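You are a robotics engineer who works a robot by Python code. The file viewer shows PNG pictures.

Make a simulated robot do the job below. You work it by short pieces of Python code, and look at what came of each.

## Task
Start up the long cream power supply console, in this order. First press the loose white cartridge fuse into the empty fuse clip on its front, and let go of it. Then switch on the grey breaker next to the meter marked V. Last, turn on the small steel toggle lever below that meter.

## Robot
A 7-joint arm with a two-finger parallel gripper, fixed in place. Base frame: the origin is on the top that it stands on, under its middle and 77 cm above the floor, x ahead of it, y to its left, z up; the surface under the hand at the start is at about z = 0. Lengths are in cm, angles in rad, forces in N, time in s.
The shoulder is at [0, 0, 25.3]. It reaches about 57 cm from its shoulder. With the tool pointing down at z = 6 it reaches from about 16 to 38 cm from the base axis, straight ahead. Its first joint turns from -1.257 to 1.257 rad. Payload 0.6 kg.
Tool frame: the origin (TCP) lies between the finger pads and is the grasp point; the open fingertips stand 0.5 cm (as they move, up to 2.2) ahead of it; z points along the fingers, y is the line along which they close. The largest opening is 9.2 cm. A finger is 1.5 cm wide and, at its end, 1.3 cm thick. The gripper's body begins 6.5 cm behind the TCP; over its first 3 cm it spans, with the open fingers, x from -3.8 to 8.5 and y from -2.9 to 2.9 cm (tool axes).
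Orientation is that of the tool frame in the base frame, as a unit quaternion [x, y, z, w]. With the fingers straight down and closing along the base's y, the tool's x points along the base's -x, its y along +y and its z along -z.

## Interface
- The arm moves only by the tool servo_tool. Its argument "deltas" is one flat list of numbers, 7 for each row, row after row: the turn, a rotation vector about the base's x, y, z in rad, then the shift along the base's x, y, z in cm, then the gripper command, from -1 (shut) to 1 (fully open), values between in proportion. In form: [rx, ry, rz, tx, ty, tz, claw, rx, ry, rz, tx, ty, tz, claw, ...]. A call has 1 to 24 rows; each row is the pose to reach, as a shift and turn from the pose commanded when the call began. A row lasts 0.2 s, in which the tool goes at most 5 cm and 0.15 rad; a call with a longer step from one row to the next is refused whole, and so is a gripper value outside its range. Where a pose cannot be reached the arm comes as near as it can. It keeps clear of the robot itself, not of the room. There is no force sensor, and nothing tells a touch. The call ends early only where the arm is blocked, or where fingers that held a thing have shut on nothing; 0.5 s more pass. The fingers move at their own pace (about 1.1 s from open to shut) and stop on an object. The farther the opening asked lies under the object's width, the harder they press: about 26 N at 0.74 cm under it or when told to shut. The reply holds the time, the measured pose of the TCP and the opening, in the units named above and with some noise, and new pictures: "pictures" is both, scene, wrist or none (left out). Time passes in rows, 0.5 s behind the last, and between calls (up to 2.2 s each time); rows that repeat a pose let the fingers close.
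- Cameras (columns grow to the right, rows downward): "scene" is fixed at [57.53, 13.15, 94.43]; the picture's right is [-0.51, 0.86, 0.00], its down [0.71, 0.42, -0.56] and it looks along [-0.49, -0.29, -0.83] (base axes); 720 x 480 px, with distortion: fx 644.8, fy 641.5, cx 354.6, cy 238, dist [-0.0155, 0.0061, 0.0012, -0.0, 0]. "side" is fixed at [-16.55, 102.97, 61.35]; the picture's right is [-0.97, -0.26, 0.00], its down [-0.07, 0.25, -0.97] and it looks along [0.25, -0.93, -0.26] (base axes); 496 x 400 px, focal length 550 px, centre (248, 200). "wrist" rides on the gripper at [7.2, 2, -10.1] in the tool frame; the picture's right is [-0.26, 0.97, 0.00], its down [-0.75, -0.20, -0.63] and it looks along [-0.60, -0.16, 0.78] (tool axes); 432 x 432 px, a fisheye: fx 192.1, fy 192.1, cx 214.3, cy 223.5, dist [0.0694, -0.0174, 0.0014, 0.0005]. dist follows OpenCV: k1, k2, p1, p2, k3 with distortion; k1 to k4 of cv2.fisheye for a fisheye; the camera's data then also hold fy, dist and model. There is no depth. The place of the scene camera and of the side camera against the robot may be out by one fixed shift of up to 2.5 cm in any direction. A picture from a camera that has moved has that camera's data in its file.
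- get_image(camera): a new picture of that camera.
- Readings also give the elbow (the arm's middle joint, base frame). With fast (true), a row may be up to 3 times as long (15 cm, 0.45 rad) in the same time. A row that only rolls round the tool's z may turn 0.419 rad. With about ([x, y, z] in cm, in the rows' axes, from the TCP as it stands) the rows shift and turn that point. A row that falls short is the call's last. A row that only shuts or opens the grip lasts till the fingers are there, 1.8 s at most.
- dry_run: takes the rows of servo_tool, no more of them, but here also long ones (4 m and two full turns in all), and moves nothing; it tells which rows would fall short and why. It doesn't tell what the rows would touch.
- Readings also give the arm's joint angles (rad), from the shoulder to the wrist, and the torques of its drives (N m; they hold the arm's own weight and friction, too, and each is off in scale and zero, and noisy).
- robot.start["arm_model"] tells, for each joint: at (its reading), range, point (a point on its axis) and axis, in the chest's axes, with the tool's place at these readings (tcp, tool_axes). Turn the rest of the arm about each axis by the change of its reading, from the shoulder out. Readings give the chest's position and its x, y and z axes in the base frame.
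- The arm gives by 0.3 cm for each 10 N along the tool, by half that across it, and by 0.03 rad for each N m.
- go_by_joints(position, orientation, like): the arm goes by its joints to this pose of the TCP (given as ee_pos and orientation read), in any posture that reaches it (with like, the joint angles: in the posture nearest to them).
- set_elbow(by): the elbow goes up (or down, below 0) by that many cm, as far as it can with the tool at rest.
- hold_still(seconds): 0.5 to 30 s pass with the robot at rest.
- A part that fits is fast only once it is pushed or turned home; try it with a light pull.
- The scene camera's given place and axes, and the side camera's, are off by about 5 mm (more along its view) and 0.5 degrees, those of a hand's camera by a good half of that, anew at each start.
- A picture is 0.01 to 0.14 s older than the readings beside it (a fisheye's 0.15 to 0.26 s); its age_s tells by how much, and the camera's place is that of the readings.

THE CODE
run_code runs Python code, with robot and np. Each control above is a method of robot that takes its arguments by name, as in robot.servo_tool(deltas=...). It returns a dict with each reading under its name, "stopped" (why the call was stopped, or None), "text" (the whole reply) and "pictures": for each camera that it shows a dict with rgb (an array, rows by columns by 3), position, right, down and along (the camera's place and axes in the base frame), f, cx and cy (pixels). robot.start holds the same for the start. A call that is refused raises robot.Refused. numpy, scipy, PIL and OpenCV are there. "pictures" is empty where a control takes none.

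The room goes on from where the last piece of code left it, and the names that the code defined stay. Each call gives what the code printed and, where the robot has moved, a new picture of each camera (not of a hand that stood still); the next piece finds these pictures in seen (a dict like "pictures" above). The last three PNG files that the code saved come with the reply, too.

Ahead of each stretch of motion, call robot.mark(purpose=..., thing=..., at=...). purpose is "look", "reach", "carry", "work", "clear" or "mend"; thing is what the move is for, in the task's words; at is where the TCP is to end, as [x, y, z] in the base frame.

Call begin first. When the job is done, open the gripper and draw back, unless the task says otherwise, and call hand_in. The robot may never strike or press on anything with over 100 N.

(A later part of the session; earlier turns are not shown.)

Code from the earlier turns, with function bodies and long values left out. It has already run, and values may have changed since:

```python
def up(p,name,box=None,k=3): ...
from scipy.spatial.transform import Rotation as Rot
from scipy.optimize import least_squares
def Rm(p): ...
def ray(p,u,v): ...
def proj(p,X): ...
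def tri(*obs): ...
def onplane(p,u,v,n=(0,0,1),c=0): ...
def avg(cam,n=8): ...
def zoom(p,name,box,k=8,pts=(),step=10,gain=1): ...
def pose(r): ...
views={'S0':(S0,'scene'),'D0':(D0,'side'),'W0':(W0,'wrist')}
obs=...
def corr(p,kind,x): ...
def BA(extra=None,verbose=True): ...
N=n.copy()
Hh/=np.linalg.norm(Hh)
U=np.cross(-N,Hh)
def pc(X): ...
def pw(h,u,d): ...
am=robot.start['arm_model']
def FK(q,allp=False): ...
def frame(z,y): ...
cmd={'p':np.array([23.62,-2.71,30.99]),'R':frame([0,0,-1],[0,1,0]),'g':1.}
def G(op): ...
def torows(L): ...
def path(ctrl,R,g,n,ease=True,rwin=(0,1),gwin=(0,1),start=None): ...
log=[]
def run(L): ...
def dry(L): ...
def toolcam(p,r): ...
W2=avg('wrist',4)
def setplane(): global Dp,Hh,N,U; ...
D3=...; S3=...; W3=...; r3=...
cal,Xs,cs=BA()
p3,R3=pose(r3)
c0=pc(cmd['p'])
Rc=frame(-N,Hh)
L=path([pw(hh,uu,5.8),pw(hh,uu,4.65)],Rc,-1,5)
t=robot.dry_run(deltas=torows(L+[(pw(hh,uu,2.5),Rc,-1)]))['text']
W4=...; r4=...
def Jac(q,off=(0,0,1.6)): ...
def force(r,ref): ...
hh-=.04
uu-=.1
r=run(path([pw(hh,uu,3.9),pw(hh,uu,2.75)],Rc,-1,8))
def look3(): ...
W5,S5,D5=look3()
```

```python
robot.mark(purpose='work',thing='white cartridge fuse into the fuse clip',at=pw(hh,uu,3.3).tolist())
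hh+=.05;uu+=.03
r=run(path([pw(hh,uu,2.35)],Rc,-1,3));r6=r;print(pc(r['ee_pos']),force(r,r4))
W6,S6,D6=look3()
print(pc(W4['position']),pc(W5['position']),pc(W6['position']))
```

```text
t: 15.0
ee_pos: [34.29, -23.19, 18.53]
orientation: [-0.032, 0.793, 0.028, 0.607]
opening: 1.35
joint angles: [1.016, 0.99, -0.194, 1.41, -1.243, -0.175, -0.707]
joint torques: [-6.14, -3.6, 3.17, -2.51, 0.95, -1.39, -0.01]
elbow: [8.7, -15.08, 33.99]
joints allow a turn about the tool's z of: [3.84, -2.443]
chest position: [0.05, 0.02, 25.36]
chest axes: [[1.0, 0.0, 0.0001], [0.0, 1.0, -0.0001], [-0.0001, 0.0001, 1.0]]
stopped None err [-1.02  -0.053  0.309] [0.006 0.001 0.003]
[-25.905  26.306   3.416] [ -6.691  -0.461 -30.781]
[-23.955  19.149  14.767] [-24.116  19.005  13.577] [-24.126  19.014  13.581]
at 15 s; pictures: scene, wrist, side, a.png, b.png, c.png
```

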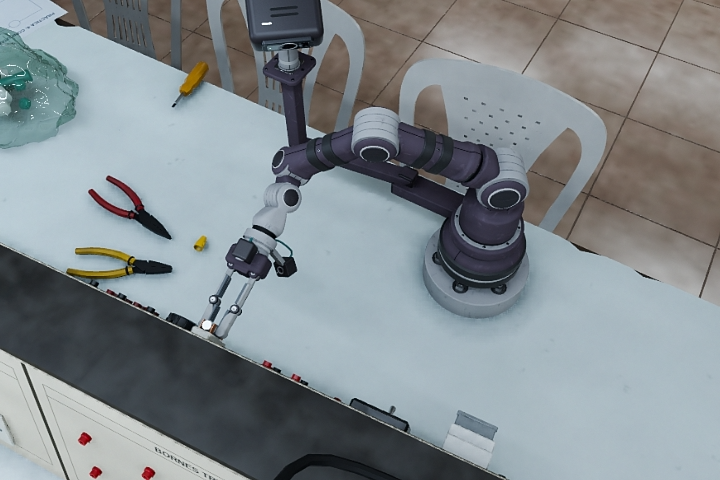

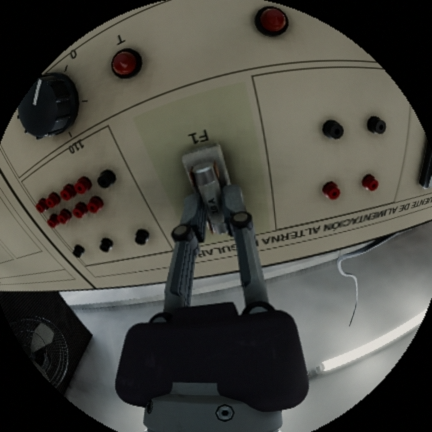

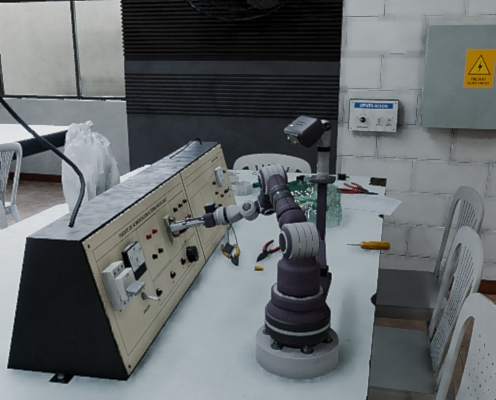

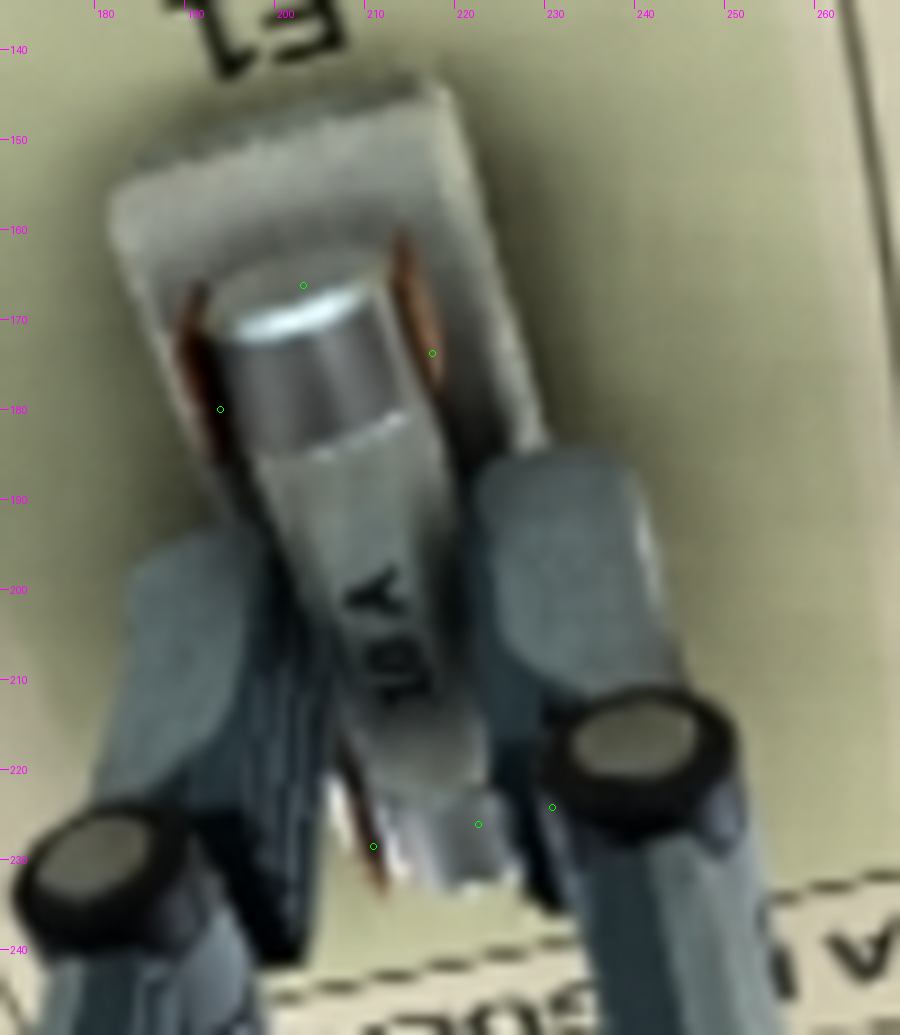

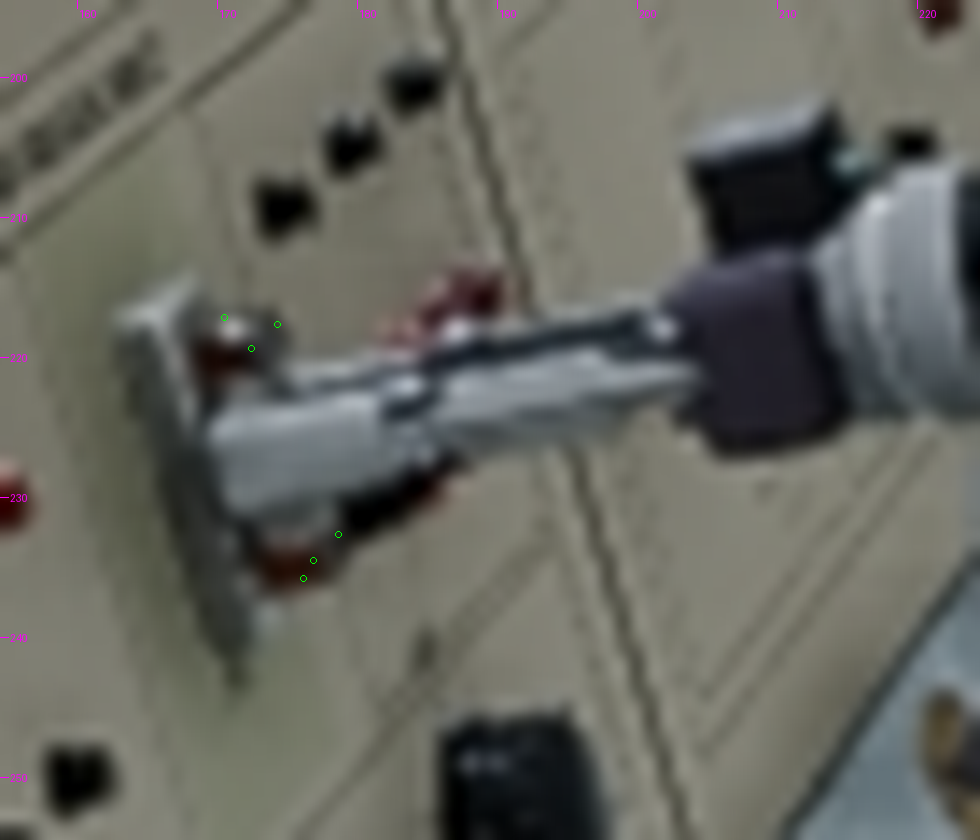

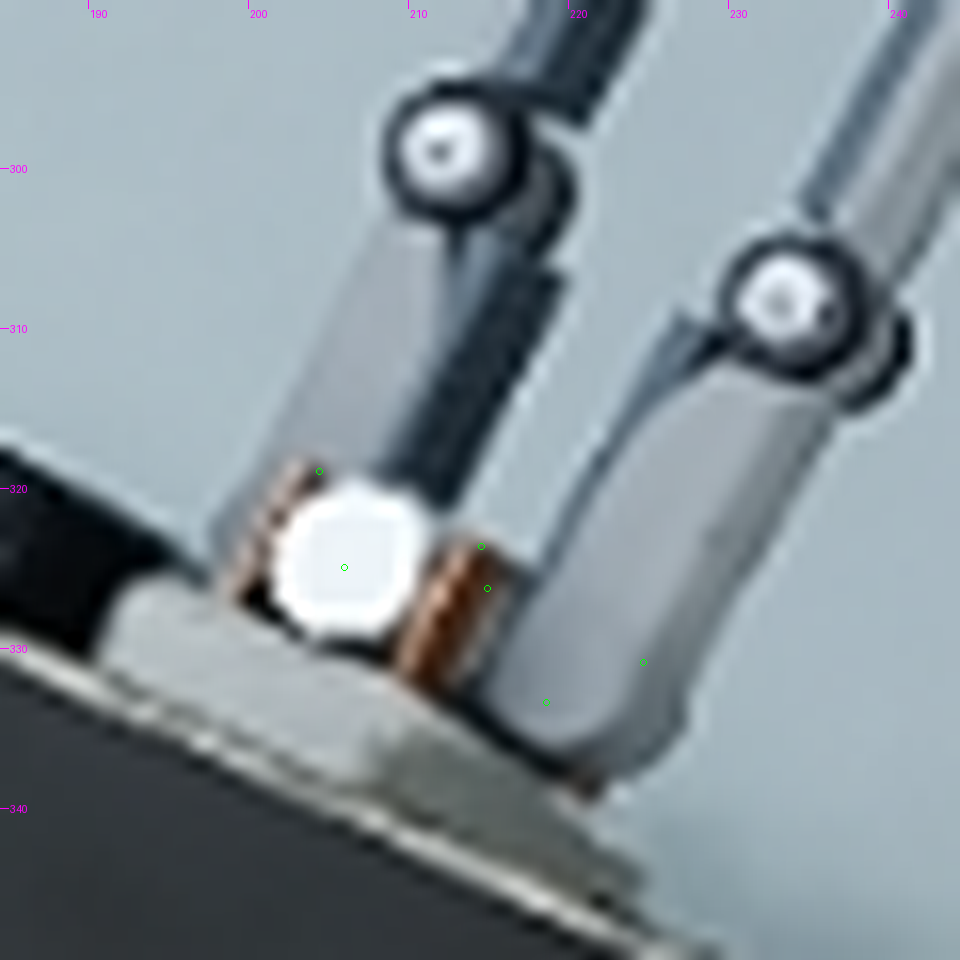

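```python
robot.mark(purpose='work',thing='light pull on the fuse in the clip',at=pw(hh,uu,3.45).tolist())
r=run(path([pw(hh,uu,3.58)],Rc,-1,4));r7=r;print(pc(r['ee_pos']),force(r,r4))
W7,S7,D7=look3()
print(pc(W7['position']))
```

```text
t: 16.1
ee_pos: [34.29, -23.18, 18.52]
orientation: [-0.031, 0.793, 0.026, 0.608]
opening: 1.35
joint angles: [1.014, 0.988, -0.192, 1.417, -1.241, -0.18, -0.712]
joint torques: [1.09, -5.0, -0.53, -0.87, -0.86, -0.12, -0.03]
elbow: [8.49, -14.68, 33.7]
joints allow a turn about the tool's z of: [3.84, -2.269]
chest position: [0.05, 0.02, 25.36]
chest axes: [[1.0, 0.0, 0.0], [0.0, 1.0, 0.0], [0.0, 0.0, 1.0]]
stopped None err [ 0.164  0.054 -0.022] [ 0.004 -0.001 -0.001]
[-25.895  26.296   3.413] [ 2.346 -1.208  8.483]
[-24.096  18.995  13.573]
at 16 s; pictures: scene, wrist, side, a.png, b.png, c.png
```

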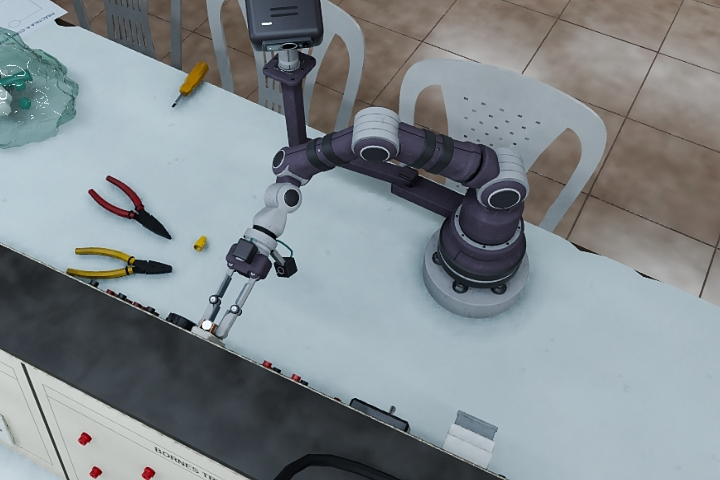

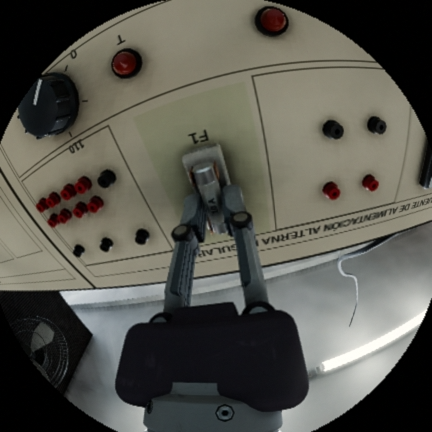

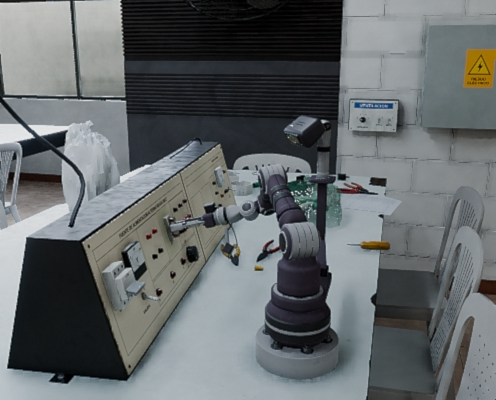

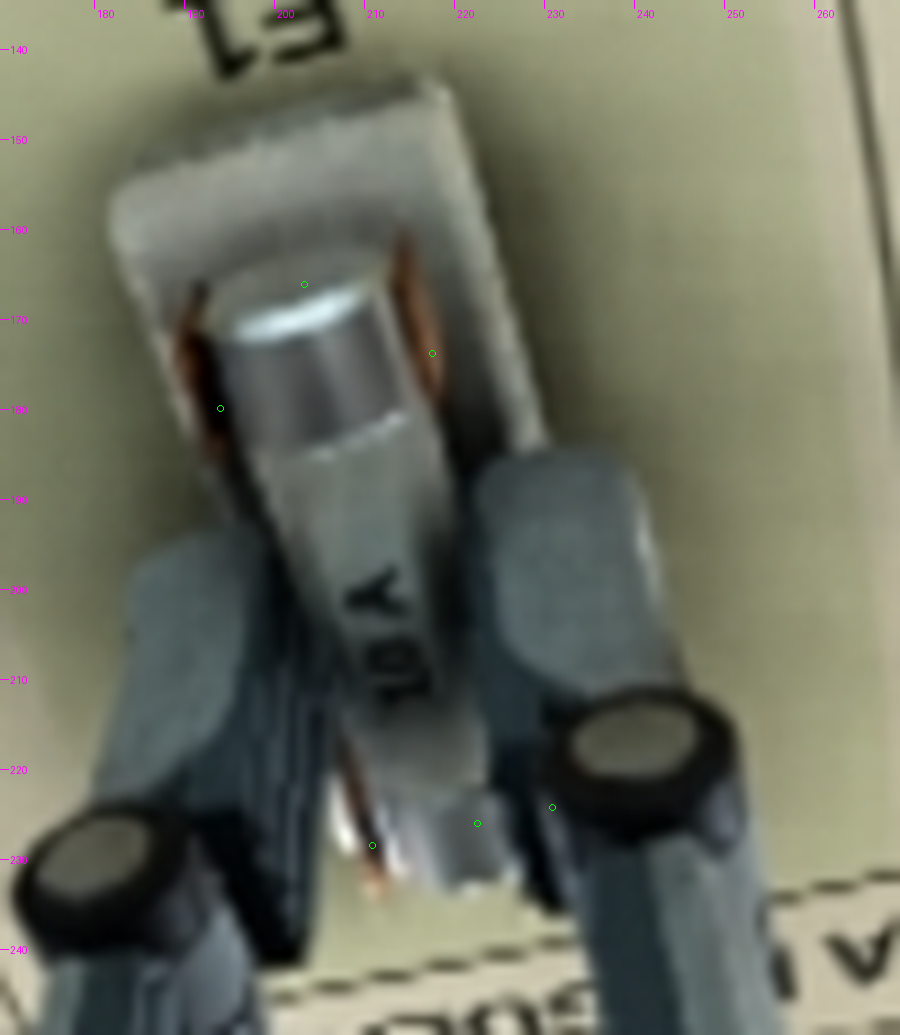

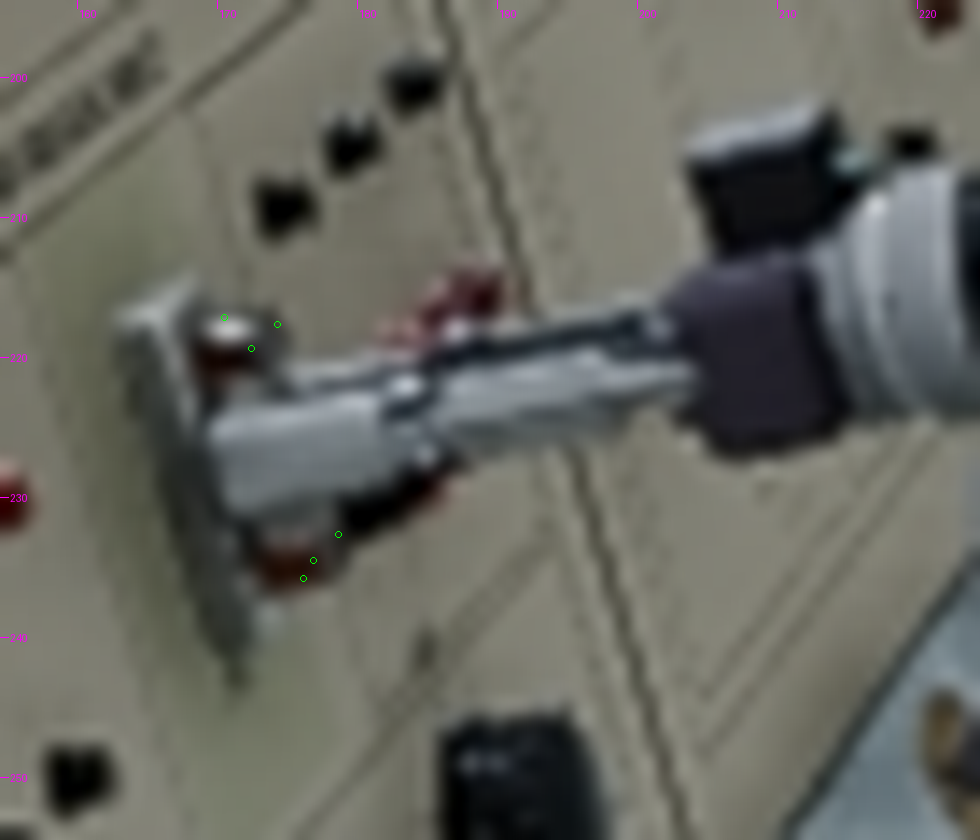

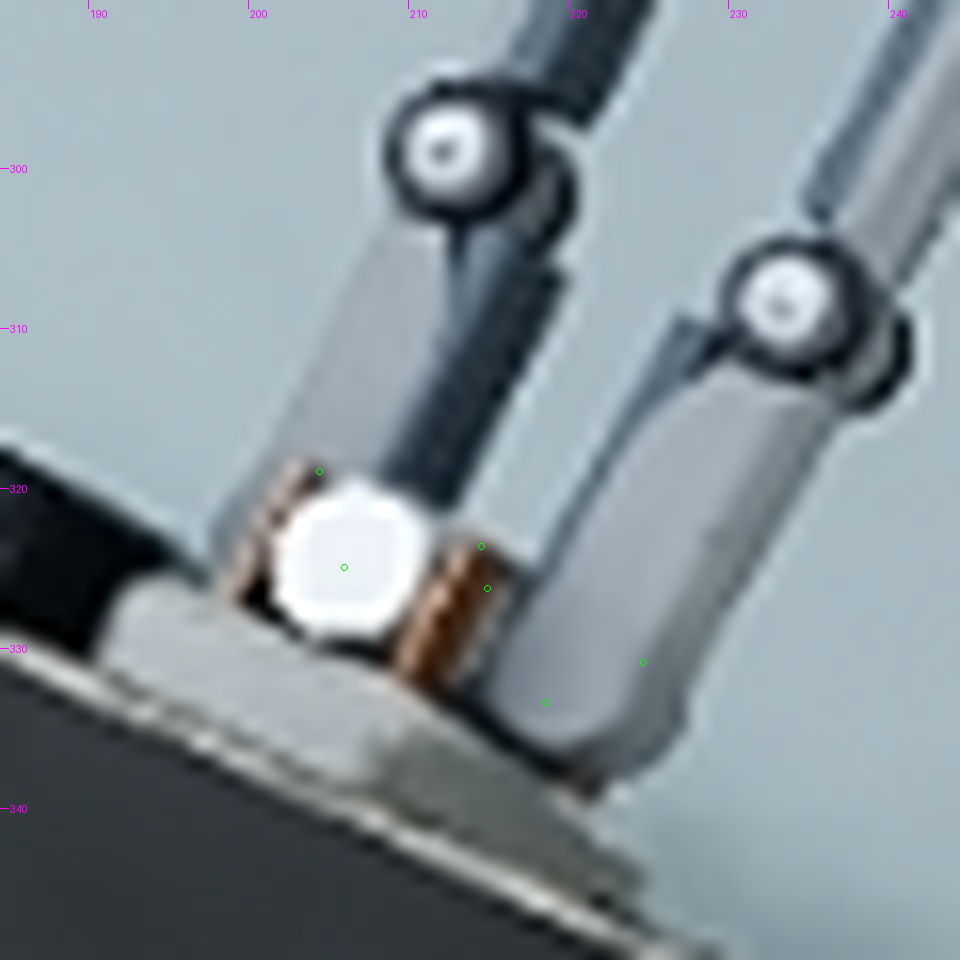

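```python
for k in('togtip','togbase','brkL','brkR'):print(k,pc(Xs[k]),Xs[k])
for nm,o in dict(root={'D0':(125.5,289.3),'W0':(337,176)},nose={'S0':(494.3,441.5),'W0':(347.5,187),'D0':(120,278.7)},body={'S0':(491.5,452.5),'W0':(351.5,203),'D0':(110,272)},mBL={'W0':(274,194),'D0':(136.3,280)},mBR={'W0':(233,206),'D0':(146.5,268.5)}).items():
    X,e=tri(*[(cs[v],*uv) for v,uv in o.items()]);print(nm,pc(X),e)
for uv in[(127,299),(122,309),(114,309),(126,291.5),(135,295),(135.5,292.5)]:print(uv,pc(onplane(cs['D0'],*uv,Hh,11.5)))
zoom(cs['D0'],'a.png',(95,255,165,320),15,step=5,gain=1.3)
def Rt(tilt,yaw=0):
    R=Rot.from_rotvec(Hh*np.radians(tilt)).as_matrix()@frame(-N,Hh);return Rot.from_rotvec(U*np.radians(yaw)).as_matrix()@R
for tilt in(0,10,20,30):
    R=Rt(tilt);print(tilt)
    dry([(pw(hh,uu,8),Rc,0),(pw(-10,25,9),Rt(20),0),(pw(9,22.5,9),R,0),(pw(9,22.5,6.3),R,0),(pw(9,26.5,6.3),R,0),(pw(9,26.5,9),R,0)])
```

```text
togtip [-1.645 17.013  2.727] [30.563  0.847  9.379]
togbase [-1.615 18.312  0.128] [33.399  1.109  9.956]
brkL [11.526 23.807  5.284] [28.795 13.918 16.604]
brkR [ 6.481 23.713  5.302] [29.164  8.885 16.519]
root [11.33  24.951  3.55 ] [0.02, 0.02]
nose [11.664 27.33   3.349] [0.14, 0.14, 0.01]
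body [11.701 29.063  1.894] [0.13, 0.11, 0.07]
mBL [ 1.709 23.148  1.371] [0.01, 0.01]
mBR [-5.09  23.021  1.112] [0.07, 0.07]
(127, 299) [11.5   23.026  3.316]
(122, 309) [11.5   21.215  1.644]
(114, 309) [11.5   21.506  0.027]
(126, 291.5) [11.5   24.543  3.611]
(135, 295) [11.5   23.523  5.167]
(135.5, 292.5) [11.5   23.996  5.428]
0
would fall short: row 3, 4, 5, 6 (row 3: joint 4 at its end (1 is at the shoulder); short by 18.6 cm and 0.332 rad; no clear posture reaches the last pose from here; it does with the tool turned by [-0.07, 0.0, -0.244] rad about the base axes)
10
would fall short: row 3, 4, 5, 6 (row 3: joint 4 at its end (1 is at the shoulder); short by 18.6 cm and 0.157 rad; no clear posture reaches the last pose from here; it does with the tool turned by [-0.105, -0.017, -0.244] rad about the base axes)
20
would fall short: row 3, 4, 5, 6 (row 3: joint 4 at its end (1 is at the shoulder); short by 18.5 cm and 0.0 rad; another posture of the arm reaches the last pose)
30
would fall short: row 3, 4, 5, 6 (row 3: joint 4 at its end (1 is at the shoulder); short by 18.1 cm and 0.175 rad; another posture of the arm reaches the last pose)
at 16 s; pictures: scene, wrist, side, a.png
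```

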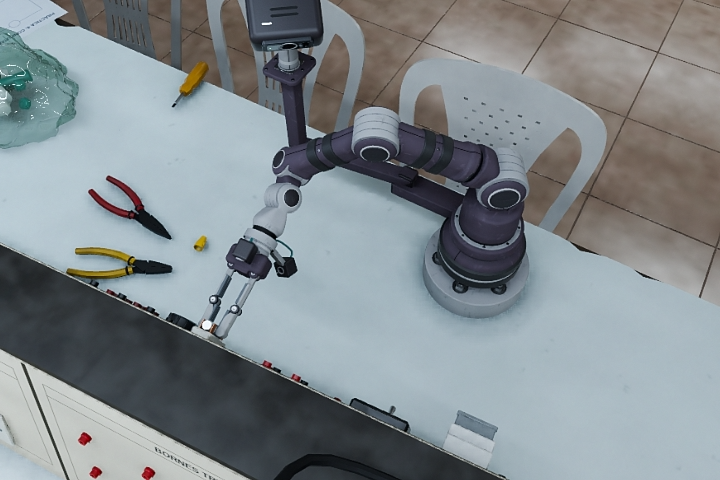

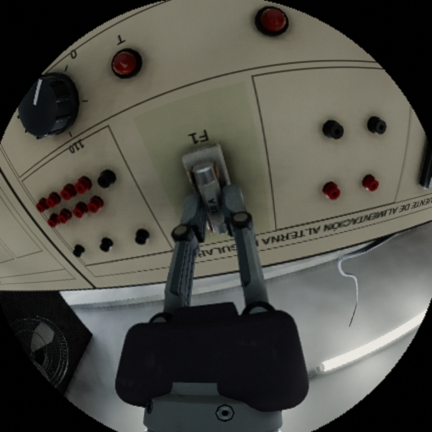

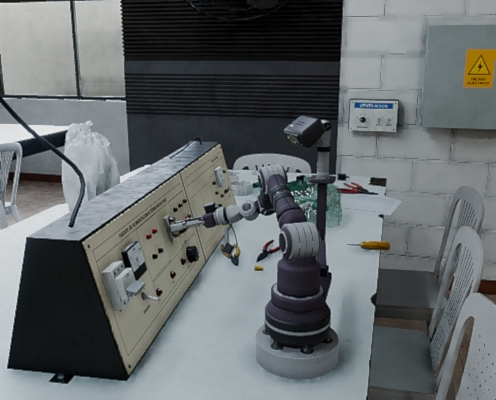

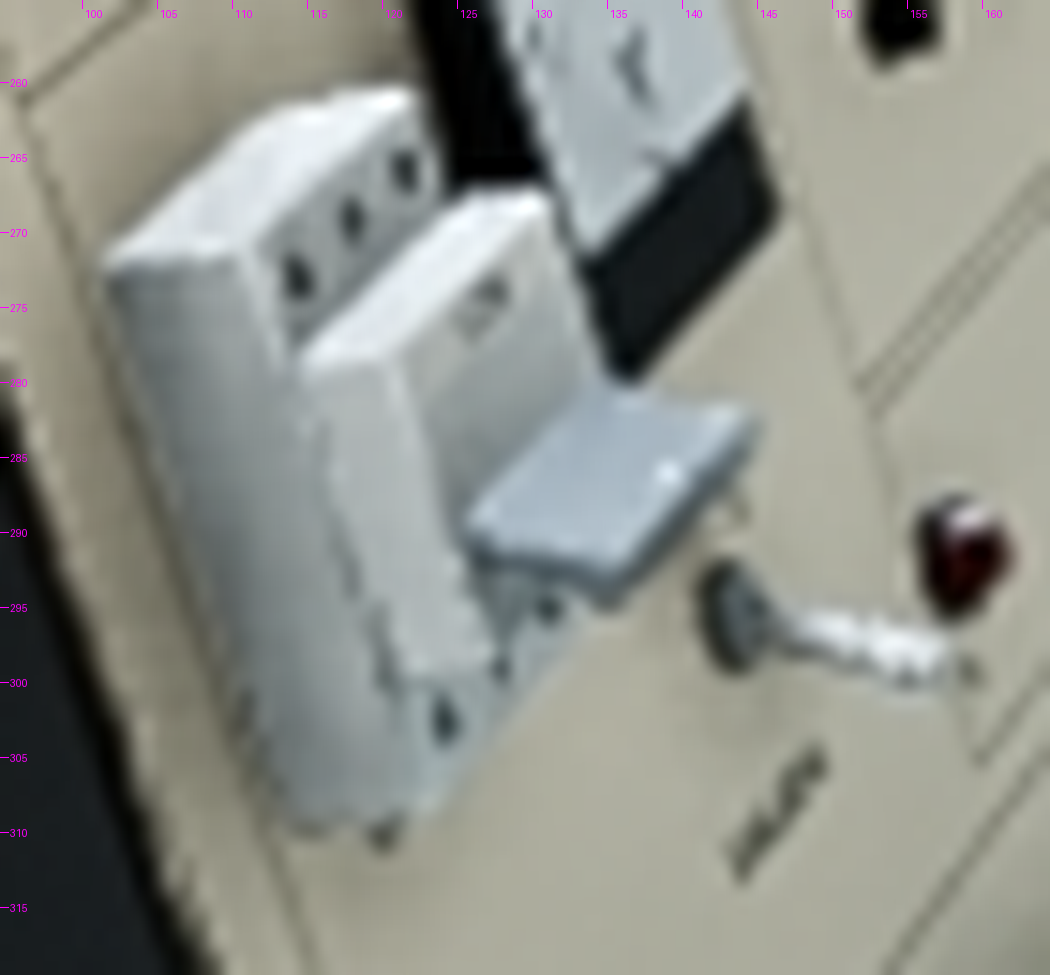

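```python
from scipy.interpolate import PchipInterpolator
def Rt(tilt,yaw=0): return Rot.from_rotvec(Hh*np.radians(tilt)).as_matrix()@Rot.from_rotvec(U*np.radians(yaw)).as_matrix()@frame(-N,Hh)
def spl(keys):
    K=np.array(keys,float);f=PchipInterpolator(K[:,0],K[:,1:])
    return [(pw(*v[:3]),Rt(v[3],v[4]),float(np.clip(v[5],-1,1))) for v in f(np.arange(1,int(K[-1,0])+1))]
lo,hi=np.array(am['range']).T
def IK(p,R,q0):
    def f(q):
        a,A=FK(q);return np.r_[a-p,20*Rot.from_matrix(A@R.T).as_rotvec(),.3*(q-q0)]
    so=least_squares(f,np.clip(q0,lo+1e-3,hi-1e-3),bounds=(lo,hi));return so.x,np.linalg.norm(so.fun[:6])
def sim(L,q=None,every=2):
    q=np.array(log[-1]['joint angles']) if q is None else q
    for i,(p,R,g) in enumerate(L):
        q,e=IK(p,R,q)
        if i%every==0 or i==len(L)-1:print(i,q.round(2),round(e,2))
    return q
def steps(L):
    A=[(cmd['p'],cmd['R'],0)]+L
    return max(np.linalg.norm(a[0]-b[0]) for a,b in zip(A,A[1:])),max(Rot.from_matrix(a[1]@b[1].T).magnitude() for a,b in zip(A,A[1:]))
go=G(3.4)
L2=spl([(0,hh,uu,3.4,0,0,go),(3,hh+.1,uu,6.3,3,0,go),(7,-19,26,8,27,0,go-.2),(12,-5,25,8.6,48,-4,-1),(16,5,24,9.2,39,-15,-1),(22,10.3,23,9.2,15,-24,-1)])
print(steps(L2));q=sim(L2)
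Rb=Rt(15,-24)
Lb=[(pw(10,22.7,6.4),Rb,-1),(pw(10,26,6.6),Rb,-1)]
dry(L2+Lb);q=sim(Lb,q,1)
for tl,yw in[(15,-35),(20,-30),(20,-40),(10,-45)]:
    Rtg=Rt(tl,yw);Lt=[(pw(10,24,9),Rb,-1),(pw(2,16.5,7),Rtg,-1),(pw(-.6,16,3.2),Rtg,-1),(pw(-.6,19,3.4),Rtg,-1),(pw(2,18,8),Rtg,-1)]
    print(tl,yw);dry(L2[1::2]+Lb+Lt);sim(Lt,q,1)
```

```text
(np.float64(3.020381781971931), 0.12952180238484234)
0 [ 1.03  0.96 -0.21  1.46 -1.27 -0.16 -0.74] 0.0
2 [ 1.05  0.89 -0.26  1.53 -1.3  -0.11 -0.75] 0.0
4 [ 0.93  0.67 -0.34  1.73 -1.17  0.02 -0.71] 0.0
6 [ 0.7   0.39 -0.37  1.94 -0.88  0.21 -0.61] 0.0
8 [ 0.46  0.17 -0.28  2.08 -0.52  0.35 -0.48] 0.0
10 [ 0.23  0.04 -0.09  2.16 -0.16  0.46 -0.28] 0.0
12 [ 0.02 -0.03  0.12  2.25  0.12  0.43 -0.04] 0.0
14 [-0.25  0.04  0.38  2.3   0.53  0.36  0.31] 0.0
16 [-0.47  0.21  0.5   2.26  0.86  0.32  0.53] 0.0
18 [-0.69  0.4   0.53  2.2   1.14  0.28  0.72] 0.0
20 [-0.86  0.58  0.5   2.15  1.36  0.22  0.91] 0.0
21 [-0.93  0.67  0.48  2.14  1.44  0.19  1.02] 0.0
every row is in reach
0 [-0.87  0.73  0.41  2.05  1.38  0.08  0.94] 0.0
1 [-0.84  0.6   0.42  2.01  1.37  0.14  0.79] 0.0
15 -35
every row is in reach
0 [-0.91  0.62  0.47  2.14  1.42  0.19  0.97] 0.0
1 [-0.82  1.02  0.31  2.24  1.41  0.    1.35] 0.01
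2 [-0.68  1.09  0.19  2.11  1.32 -0.19  1.22] 0.0
3 [-0.66  0.93  0.21  2.16  1.29 -0.16  1.11] 0.0
4 [-0.84  0.92  0.32  2.31  1.4   0.06  1.34] 0.0
20 -30
every row is in reach
0 [-0.91  0.62  0.47  2.14  1.42  0.19  0.97] 0.0
1 [-0.74  0.9   0.34  2.34  1.32 -0.09  1.27] 0.01
2 [-0.59  0.97  0.23  2.21  1.22 -0.29  1.1 ] 0.0
3 [-0.55  0.81  0.25  2.25  1.18 -0.23  0.97] 0.0
4 [-0.76  0.79  0.35  2.41  1.3  -0.03  1.25] 0.01
20 -40
every row is in reach
0 [-0.91  0.62  0.47  2.14  1.42  0.19  0.97] 0.0
1 [-0.79  1.    0.32  2.12  1.39  0.12  1.15] 0.0
2 [-0.67  1.07  0.21  2.    1.29 -0.05  1.03] 0.0
3 [-0.65  0.92  0.22  2.03  1.28 -0.01  0.93] 0.0
4 [-0.81  0.9   0.33  2.19  1.38  0.17  1.14] 0.0
10 -45
every row is in reach
0 [-0.91  0.62  0.47  2.14  1.42  0.19  0.97] 0.0
1 [-0.93  1.16  0.22  1.98  1.47  0.19  1.3 ] 0.01
2 [-0.81  1.23  0.11  1.87  1.37  0.03  1.21] 0.0
3 [-0.79  1.09  0.11  1.93  1.37  0.05  1.13] 0.0
4 [-0.94  1.07  0.23  2.06  1.47  0.23  1.3 ] 0.0
at 16 s; pictures: scene, wrist, side
```

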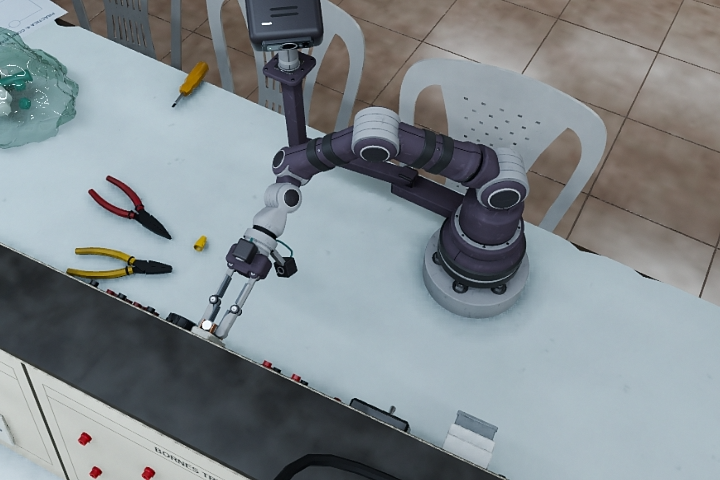

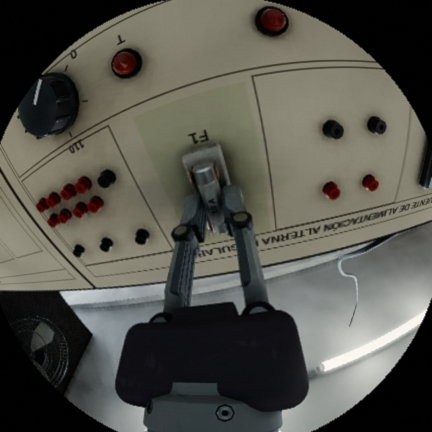

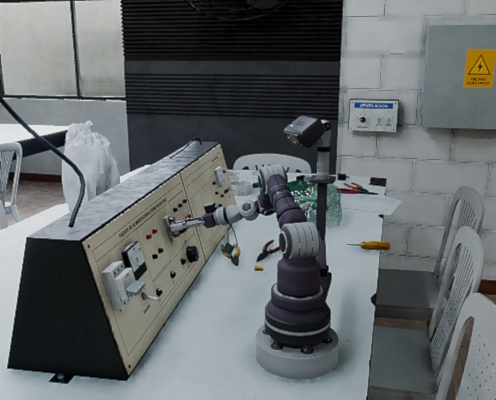

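```python
La=[(pw(hh,uu,3.38),Rc,-1),(pw(hh,uu,3.38),Rc,go)]
L2=spl([(0,hh,uu,3.38,0,0,go),(3,hh+.1,uu,6.4,3,0,go),(7,-19,26,8,27,0,go-.2),(12,-5,25,8.6,48,-3,-1),(16,4.5,24,9.0,40,-12,-1),(22,10.3,23,8.7,20,-20,-1)])
t=robot.dry_run(deltas=torows(La+L2))['text'];print(t,steps(La+L2));sim(L2,every=7)
if 'every row' in t:
    robot.mark(purpose='clear',thing='white cartridge fuse',at=pw(hh,uu,3.38).tolist())
    r=run(La)
    if r['opening']>2.5:
        robot.mark(purpose='reach',thing='grey breaker',at=L2[-1][0].tolist())
        r=run(L2);r8=r;print(pc(r['ee_pos']))
        W8,S8,D8=avg('wrist'),avg('scene'),avg('side')
        pts=[Xs[k] for k in('brkL','brkR','togtip','togbase','V','scr1','c1','c3')]
        zoom(corr(W8,'wrist',cal),'a.png',(60,40,360,300),4,pts=pts,gain=1.3)
        zoom(corr(D8,'side',cal),'b.png',(90,195,220,325),8,pts=pts)
        zoom(corr(S8,'scene',cal),'c.png',(185,290,245,350),14)
```

```text
every row is in reach (np.float64(3.033923493002153), 0.12952180238484234)
0 [ 1.04  0.96 -0.21  1.46 -1.28 -0.16 -0.74] 0.0
7 [ 0.59  0.28 -0.34  2.02 -0.72  0.28 -0.56] 0.0
14 [-0.19  0.01  0.34  2.31  0.42  0.34  0.25] 0.0
21 [-0.83  0.56  0.51  2.19  1.3   0.16  0.92] 0.0
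t: 17.2
ee_pos: [34.29, -23.18, 18.52]
orientation: [-0.031, 0.793, 0.026, 0.608]
opening: 3.43
joint angles: [1.014, 0.988, -0.192, 1.417, -1.241, -0.18, -0.712]
joint torques: [0.04, -5.43, 0.24, -1.5, -0.72, -0.48, 0.0]
elbow: [8.49, -14.68, 33.7]
joints allow a turn about the tool's z of: [3.84, -2.443]
chest position: [0.05, 0.02, 25.36]
chest axes: [[1.0, 0.0, 0.0], [0.0, 1.0, 0.0], [0.0, 0.0, 1.0]]
stopped None err [-0.029  0.038  0.03 ] [ 0.004 -0.001 -0.001]
t: 22.2
ee_pos: [25.36, 12.45, 16.79]
orientation: [0.044, 0.877, -0.134, 0.46]
opening: 0.02
joint angles: [-0.84, 0.555, 0.49, 2.194, 1.29, 0.159, 0.922]
joint torques: [-0.42, -3.28, -0.4, -0.56, 0.82, -0.29, 0.03]
elbow: [7.03, 9.54, 40.46]
joints allow a turn about the tool's z of: [2.094, -3.84]
chest position: [0.05, 0.02, 25.36]
chest axes: [[1.0, 0.0, 0.0], [0.0, 1.0, 0.0], [0.0, 0.0, 1.0]]
stopped None err [-0.038  0.04   0.074] [0.002 0.    0.002]
[10.343 23.062  8.753]
at 22 s; pictures: scene, wrist, side, a.png, b.png, c.png
```

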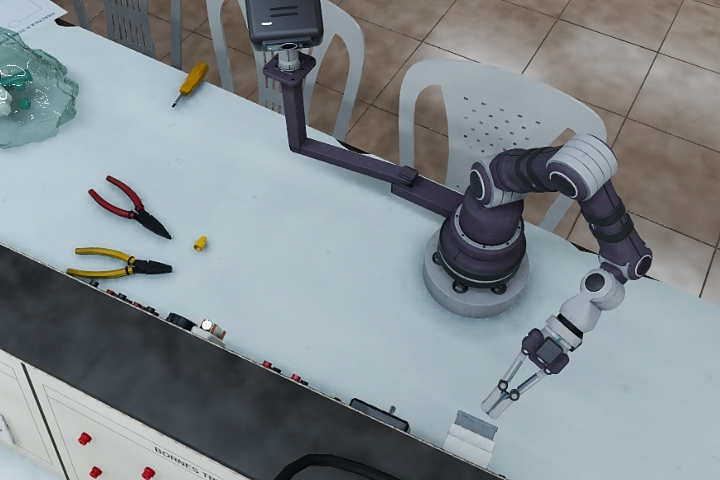

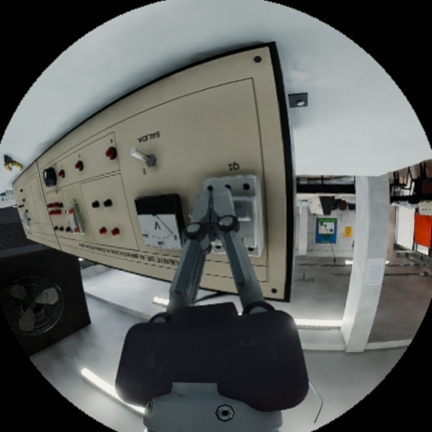

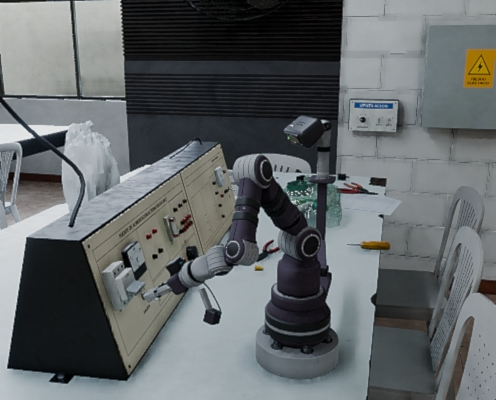

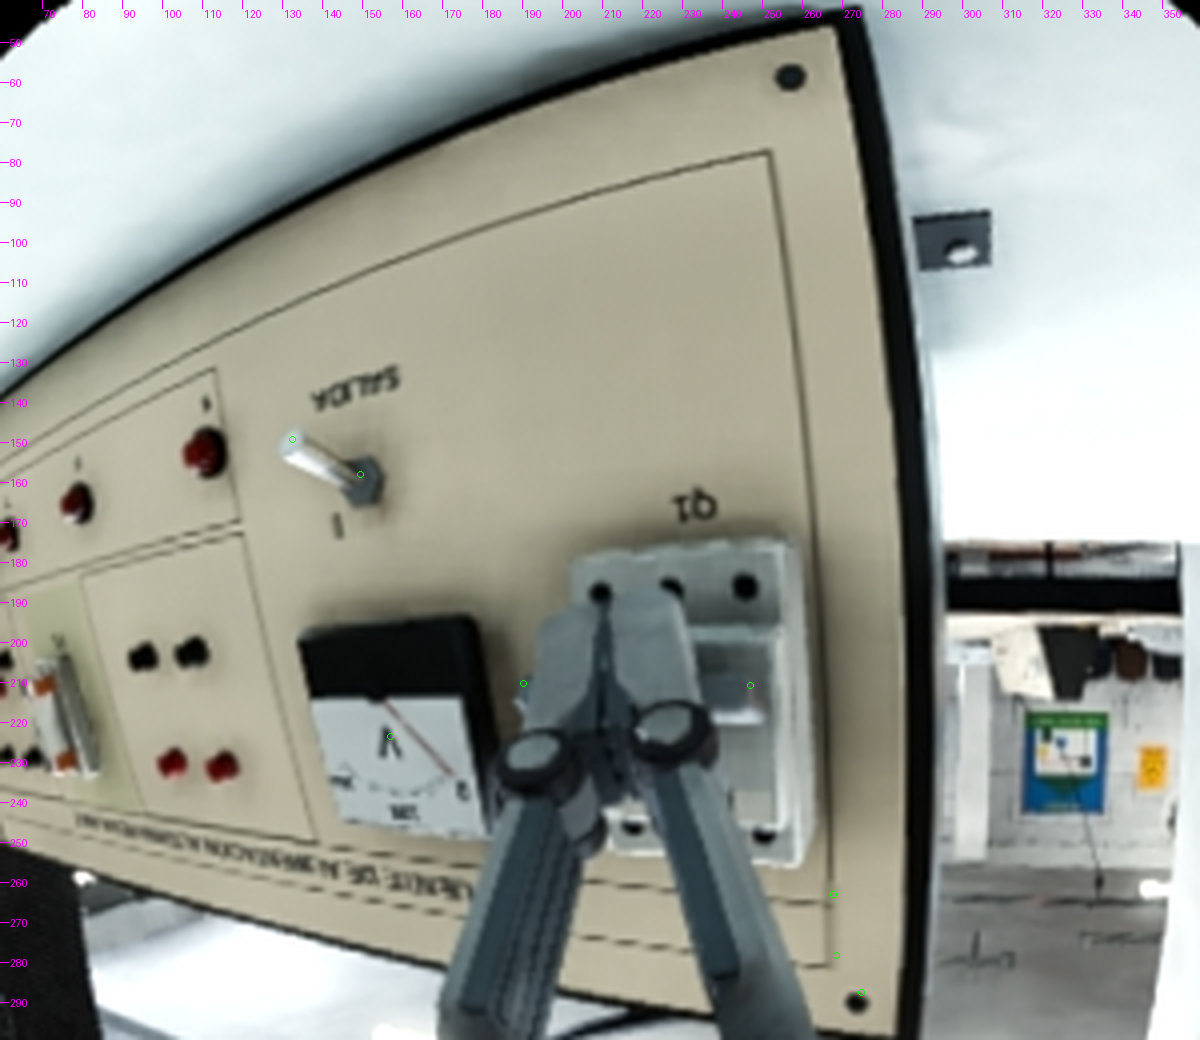

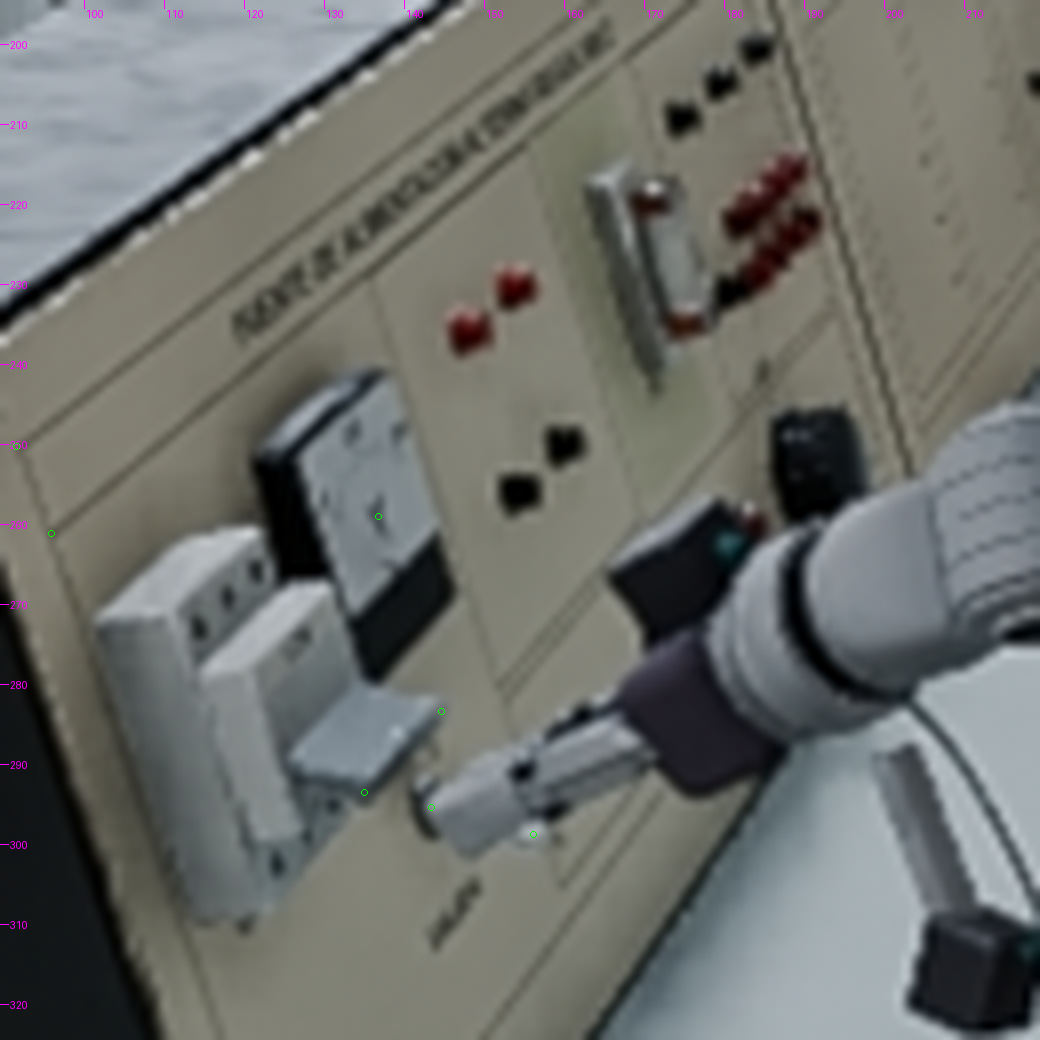

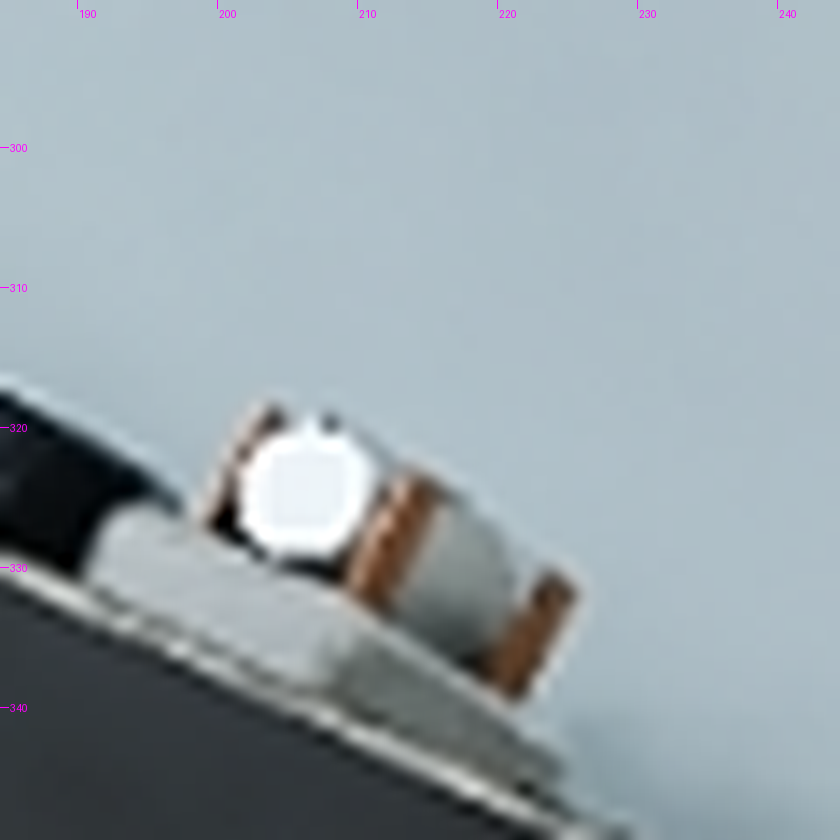

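```python
views['W8']=(W8,'wrist')
for k,uv in dict(togtip=(132.5,150),togbase=(150,159.5),scr1=(273.8,290),scr2=(257,58.5),c1=(266.8,281),c2=(251.8,77),c3=(267.2,265.5),c4=(138.3,249.8),c5=(120,172.6),red1=(114.8,231),red2=(102.5,230),blk1=(107.3,202.5),blk2=(95,203.5),lamp1=(110.7,152.5),lamp2=(78.7,165.3)).items():obs[k]['W8']=uv
cal,Xs,cs=BA(verbose=False)
for k in('togtip','togbase','brkL','brkR','c1','c2','c4','c5'):print(k,pc(Xs[k]))
Lb=spl([(0,10.3,23,8.7,20,-20,-1),(2,10.1,22.65,7.4,20,-20,-1),(4,9.95,22.75,6.6,20,-20,-1),(6,9.95,23.3,6.55,20,-20,-1),(10,9.95,24.7,7.0,20,-20,-1),(13,9.95,25.6,6.95,20,-20,-1)])
t=robot.dry_run(deltas=torows(Lb))['text'];print(t)
if 'every row' in t:
    robot.mark(purpose='work',thing='grey breaker',at=Lb[-1][0].tolist())
    r=run(Lb);r9=r;print(pc(r['ee_pos']),force(r,r8))
    W9,S9,D9=avg('wrist',5),avg('scene',5),avg('side',5)
    zoom(corr(W9,'wrist',cal),'a.png',(40,40,340,300),4,gain=1.2)
    zoom(corr(D9,'side',cal),'b.png',(95,255,165,320),15,step=5,gain=1.3,pts=[pw(11.5,26.6,5.3),pw(6.5,26.6,5.3)])
    zoom(corr(S9,'scene',cal),'c.png',(430,380,540,480),9)
```

```text
togtip [-1.713 17.081  2.84 ]
togbase [-1.655 18.459  0.253]
brkL [11.397 24.023  5.398]
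brkR [ 6.37  23.898  5.42 ]
c1 [11.865 34.271  0.181]
c2 [12.049 12.126  0.148]
c4 [-8.308 31.688  0.234]
c5 [-8.314 19.077  0.051]
every row is in reach
t: 25.1
ee_pos: [27.66, 12.25, 18.56]
orientation: [0.042, 0.877, -0.134, 0.46]
opening: 0.02
joint angles: [-0.84, 0.471, 0.349, 2.105, 1.178, 0.168, 0.745]
joint torques: [1.06, -5.29, -0.95, -1.64, 1.48, -0.7, -0.04]
elbow: [6.49, 8.1, 41.18]
joints allow a turn about the tool's z of: [2.269, -3.665]
chest position: [0.05, 0.02, 25.36]
chest axes: [[1.0, 0.0, 0.0], [0.0, 1.0, 0.0], [0.0, 0.0, 1.0]]
stopped None err [-0.126 -0.004 -0.21 ] [0.001 0.001 0.006]
[ 9.957 25.364  7.017] [-1.033  5.761 -2.555]
at 25 s; pictures: scene, wrist, side, a.png, b.png, c.png
```

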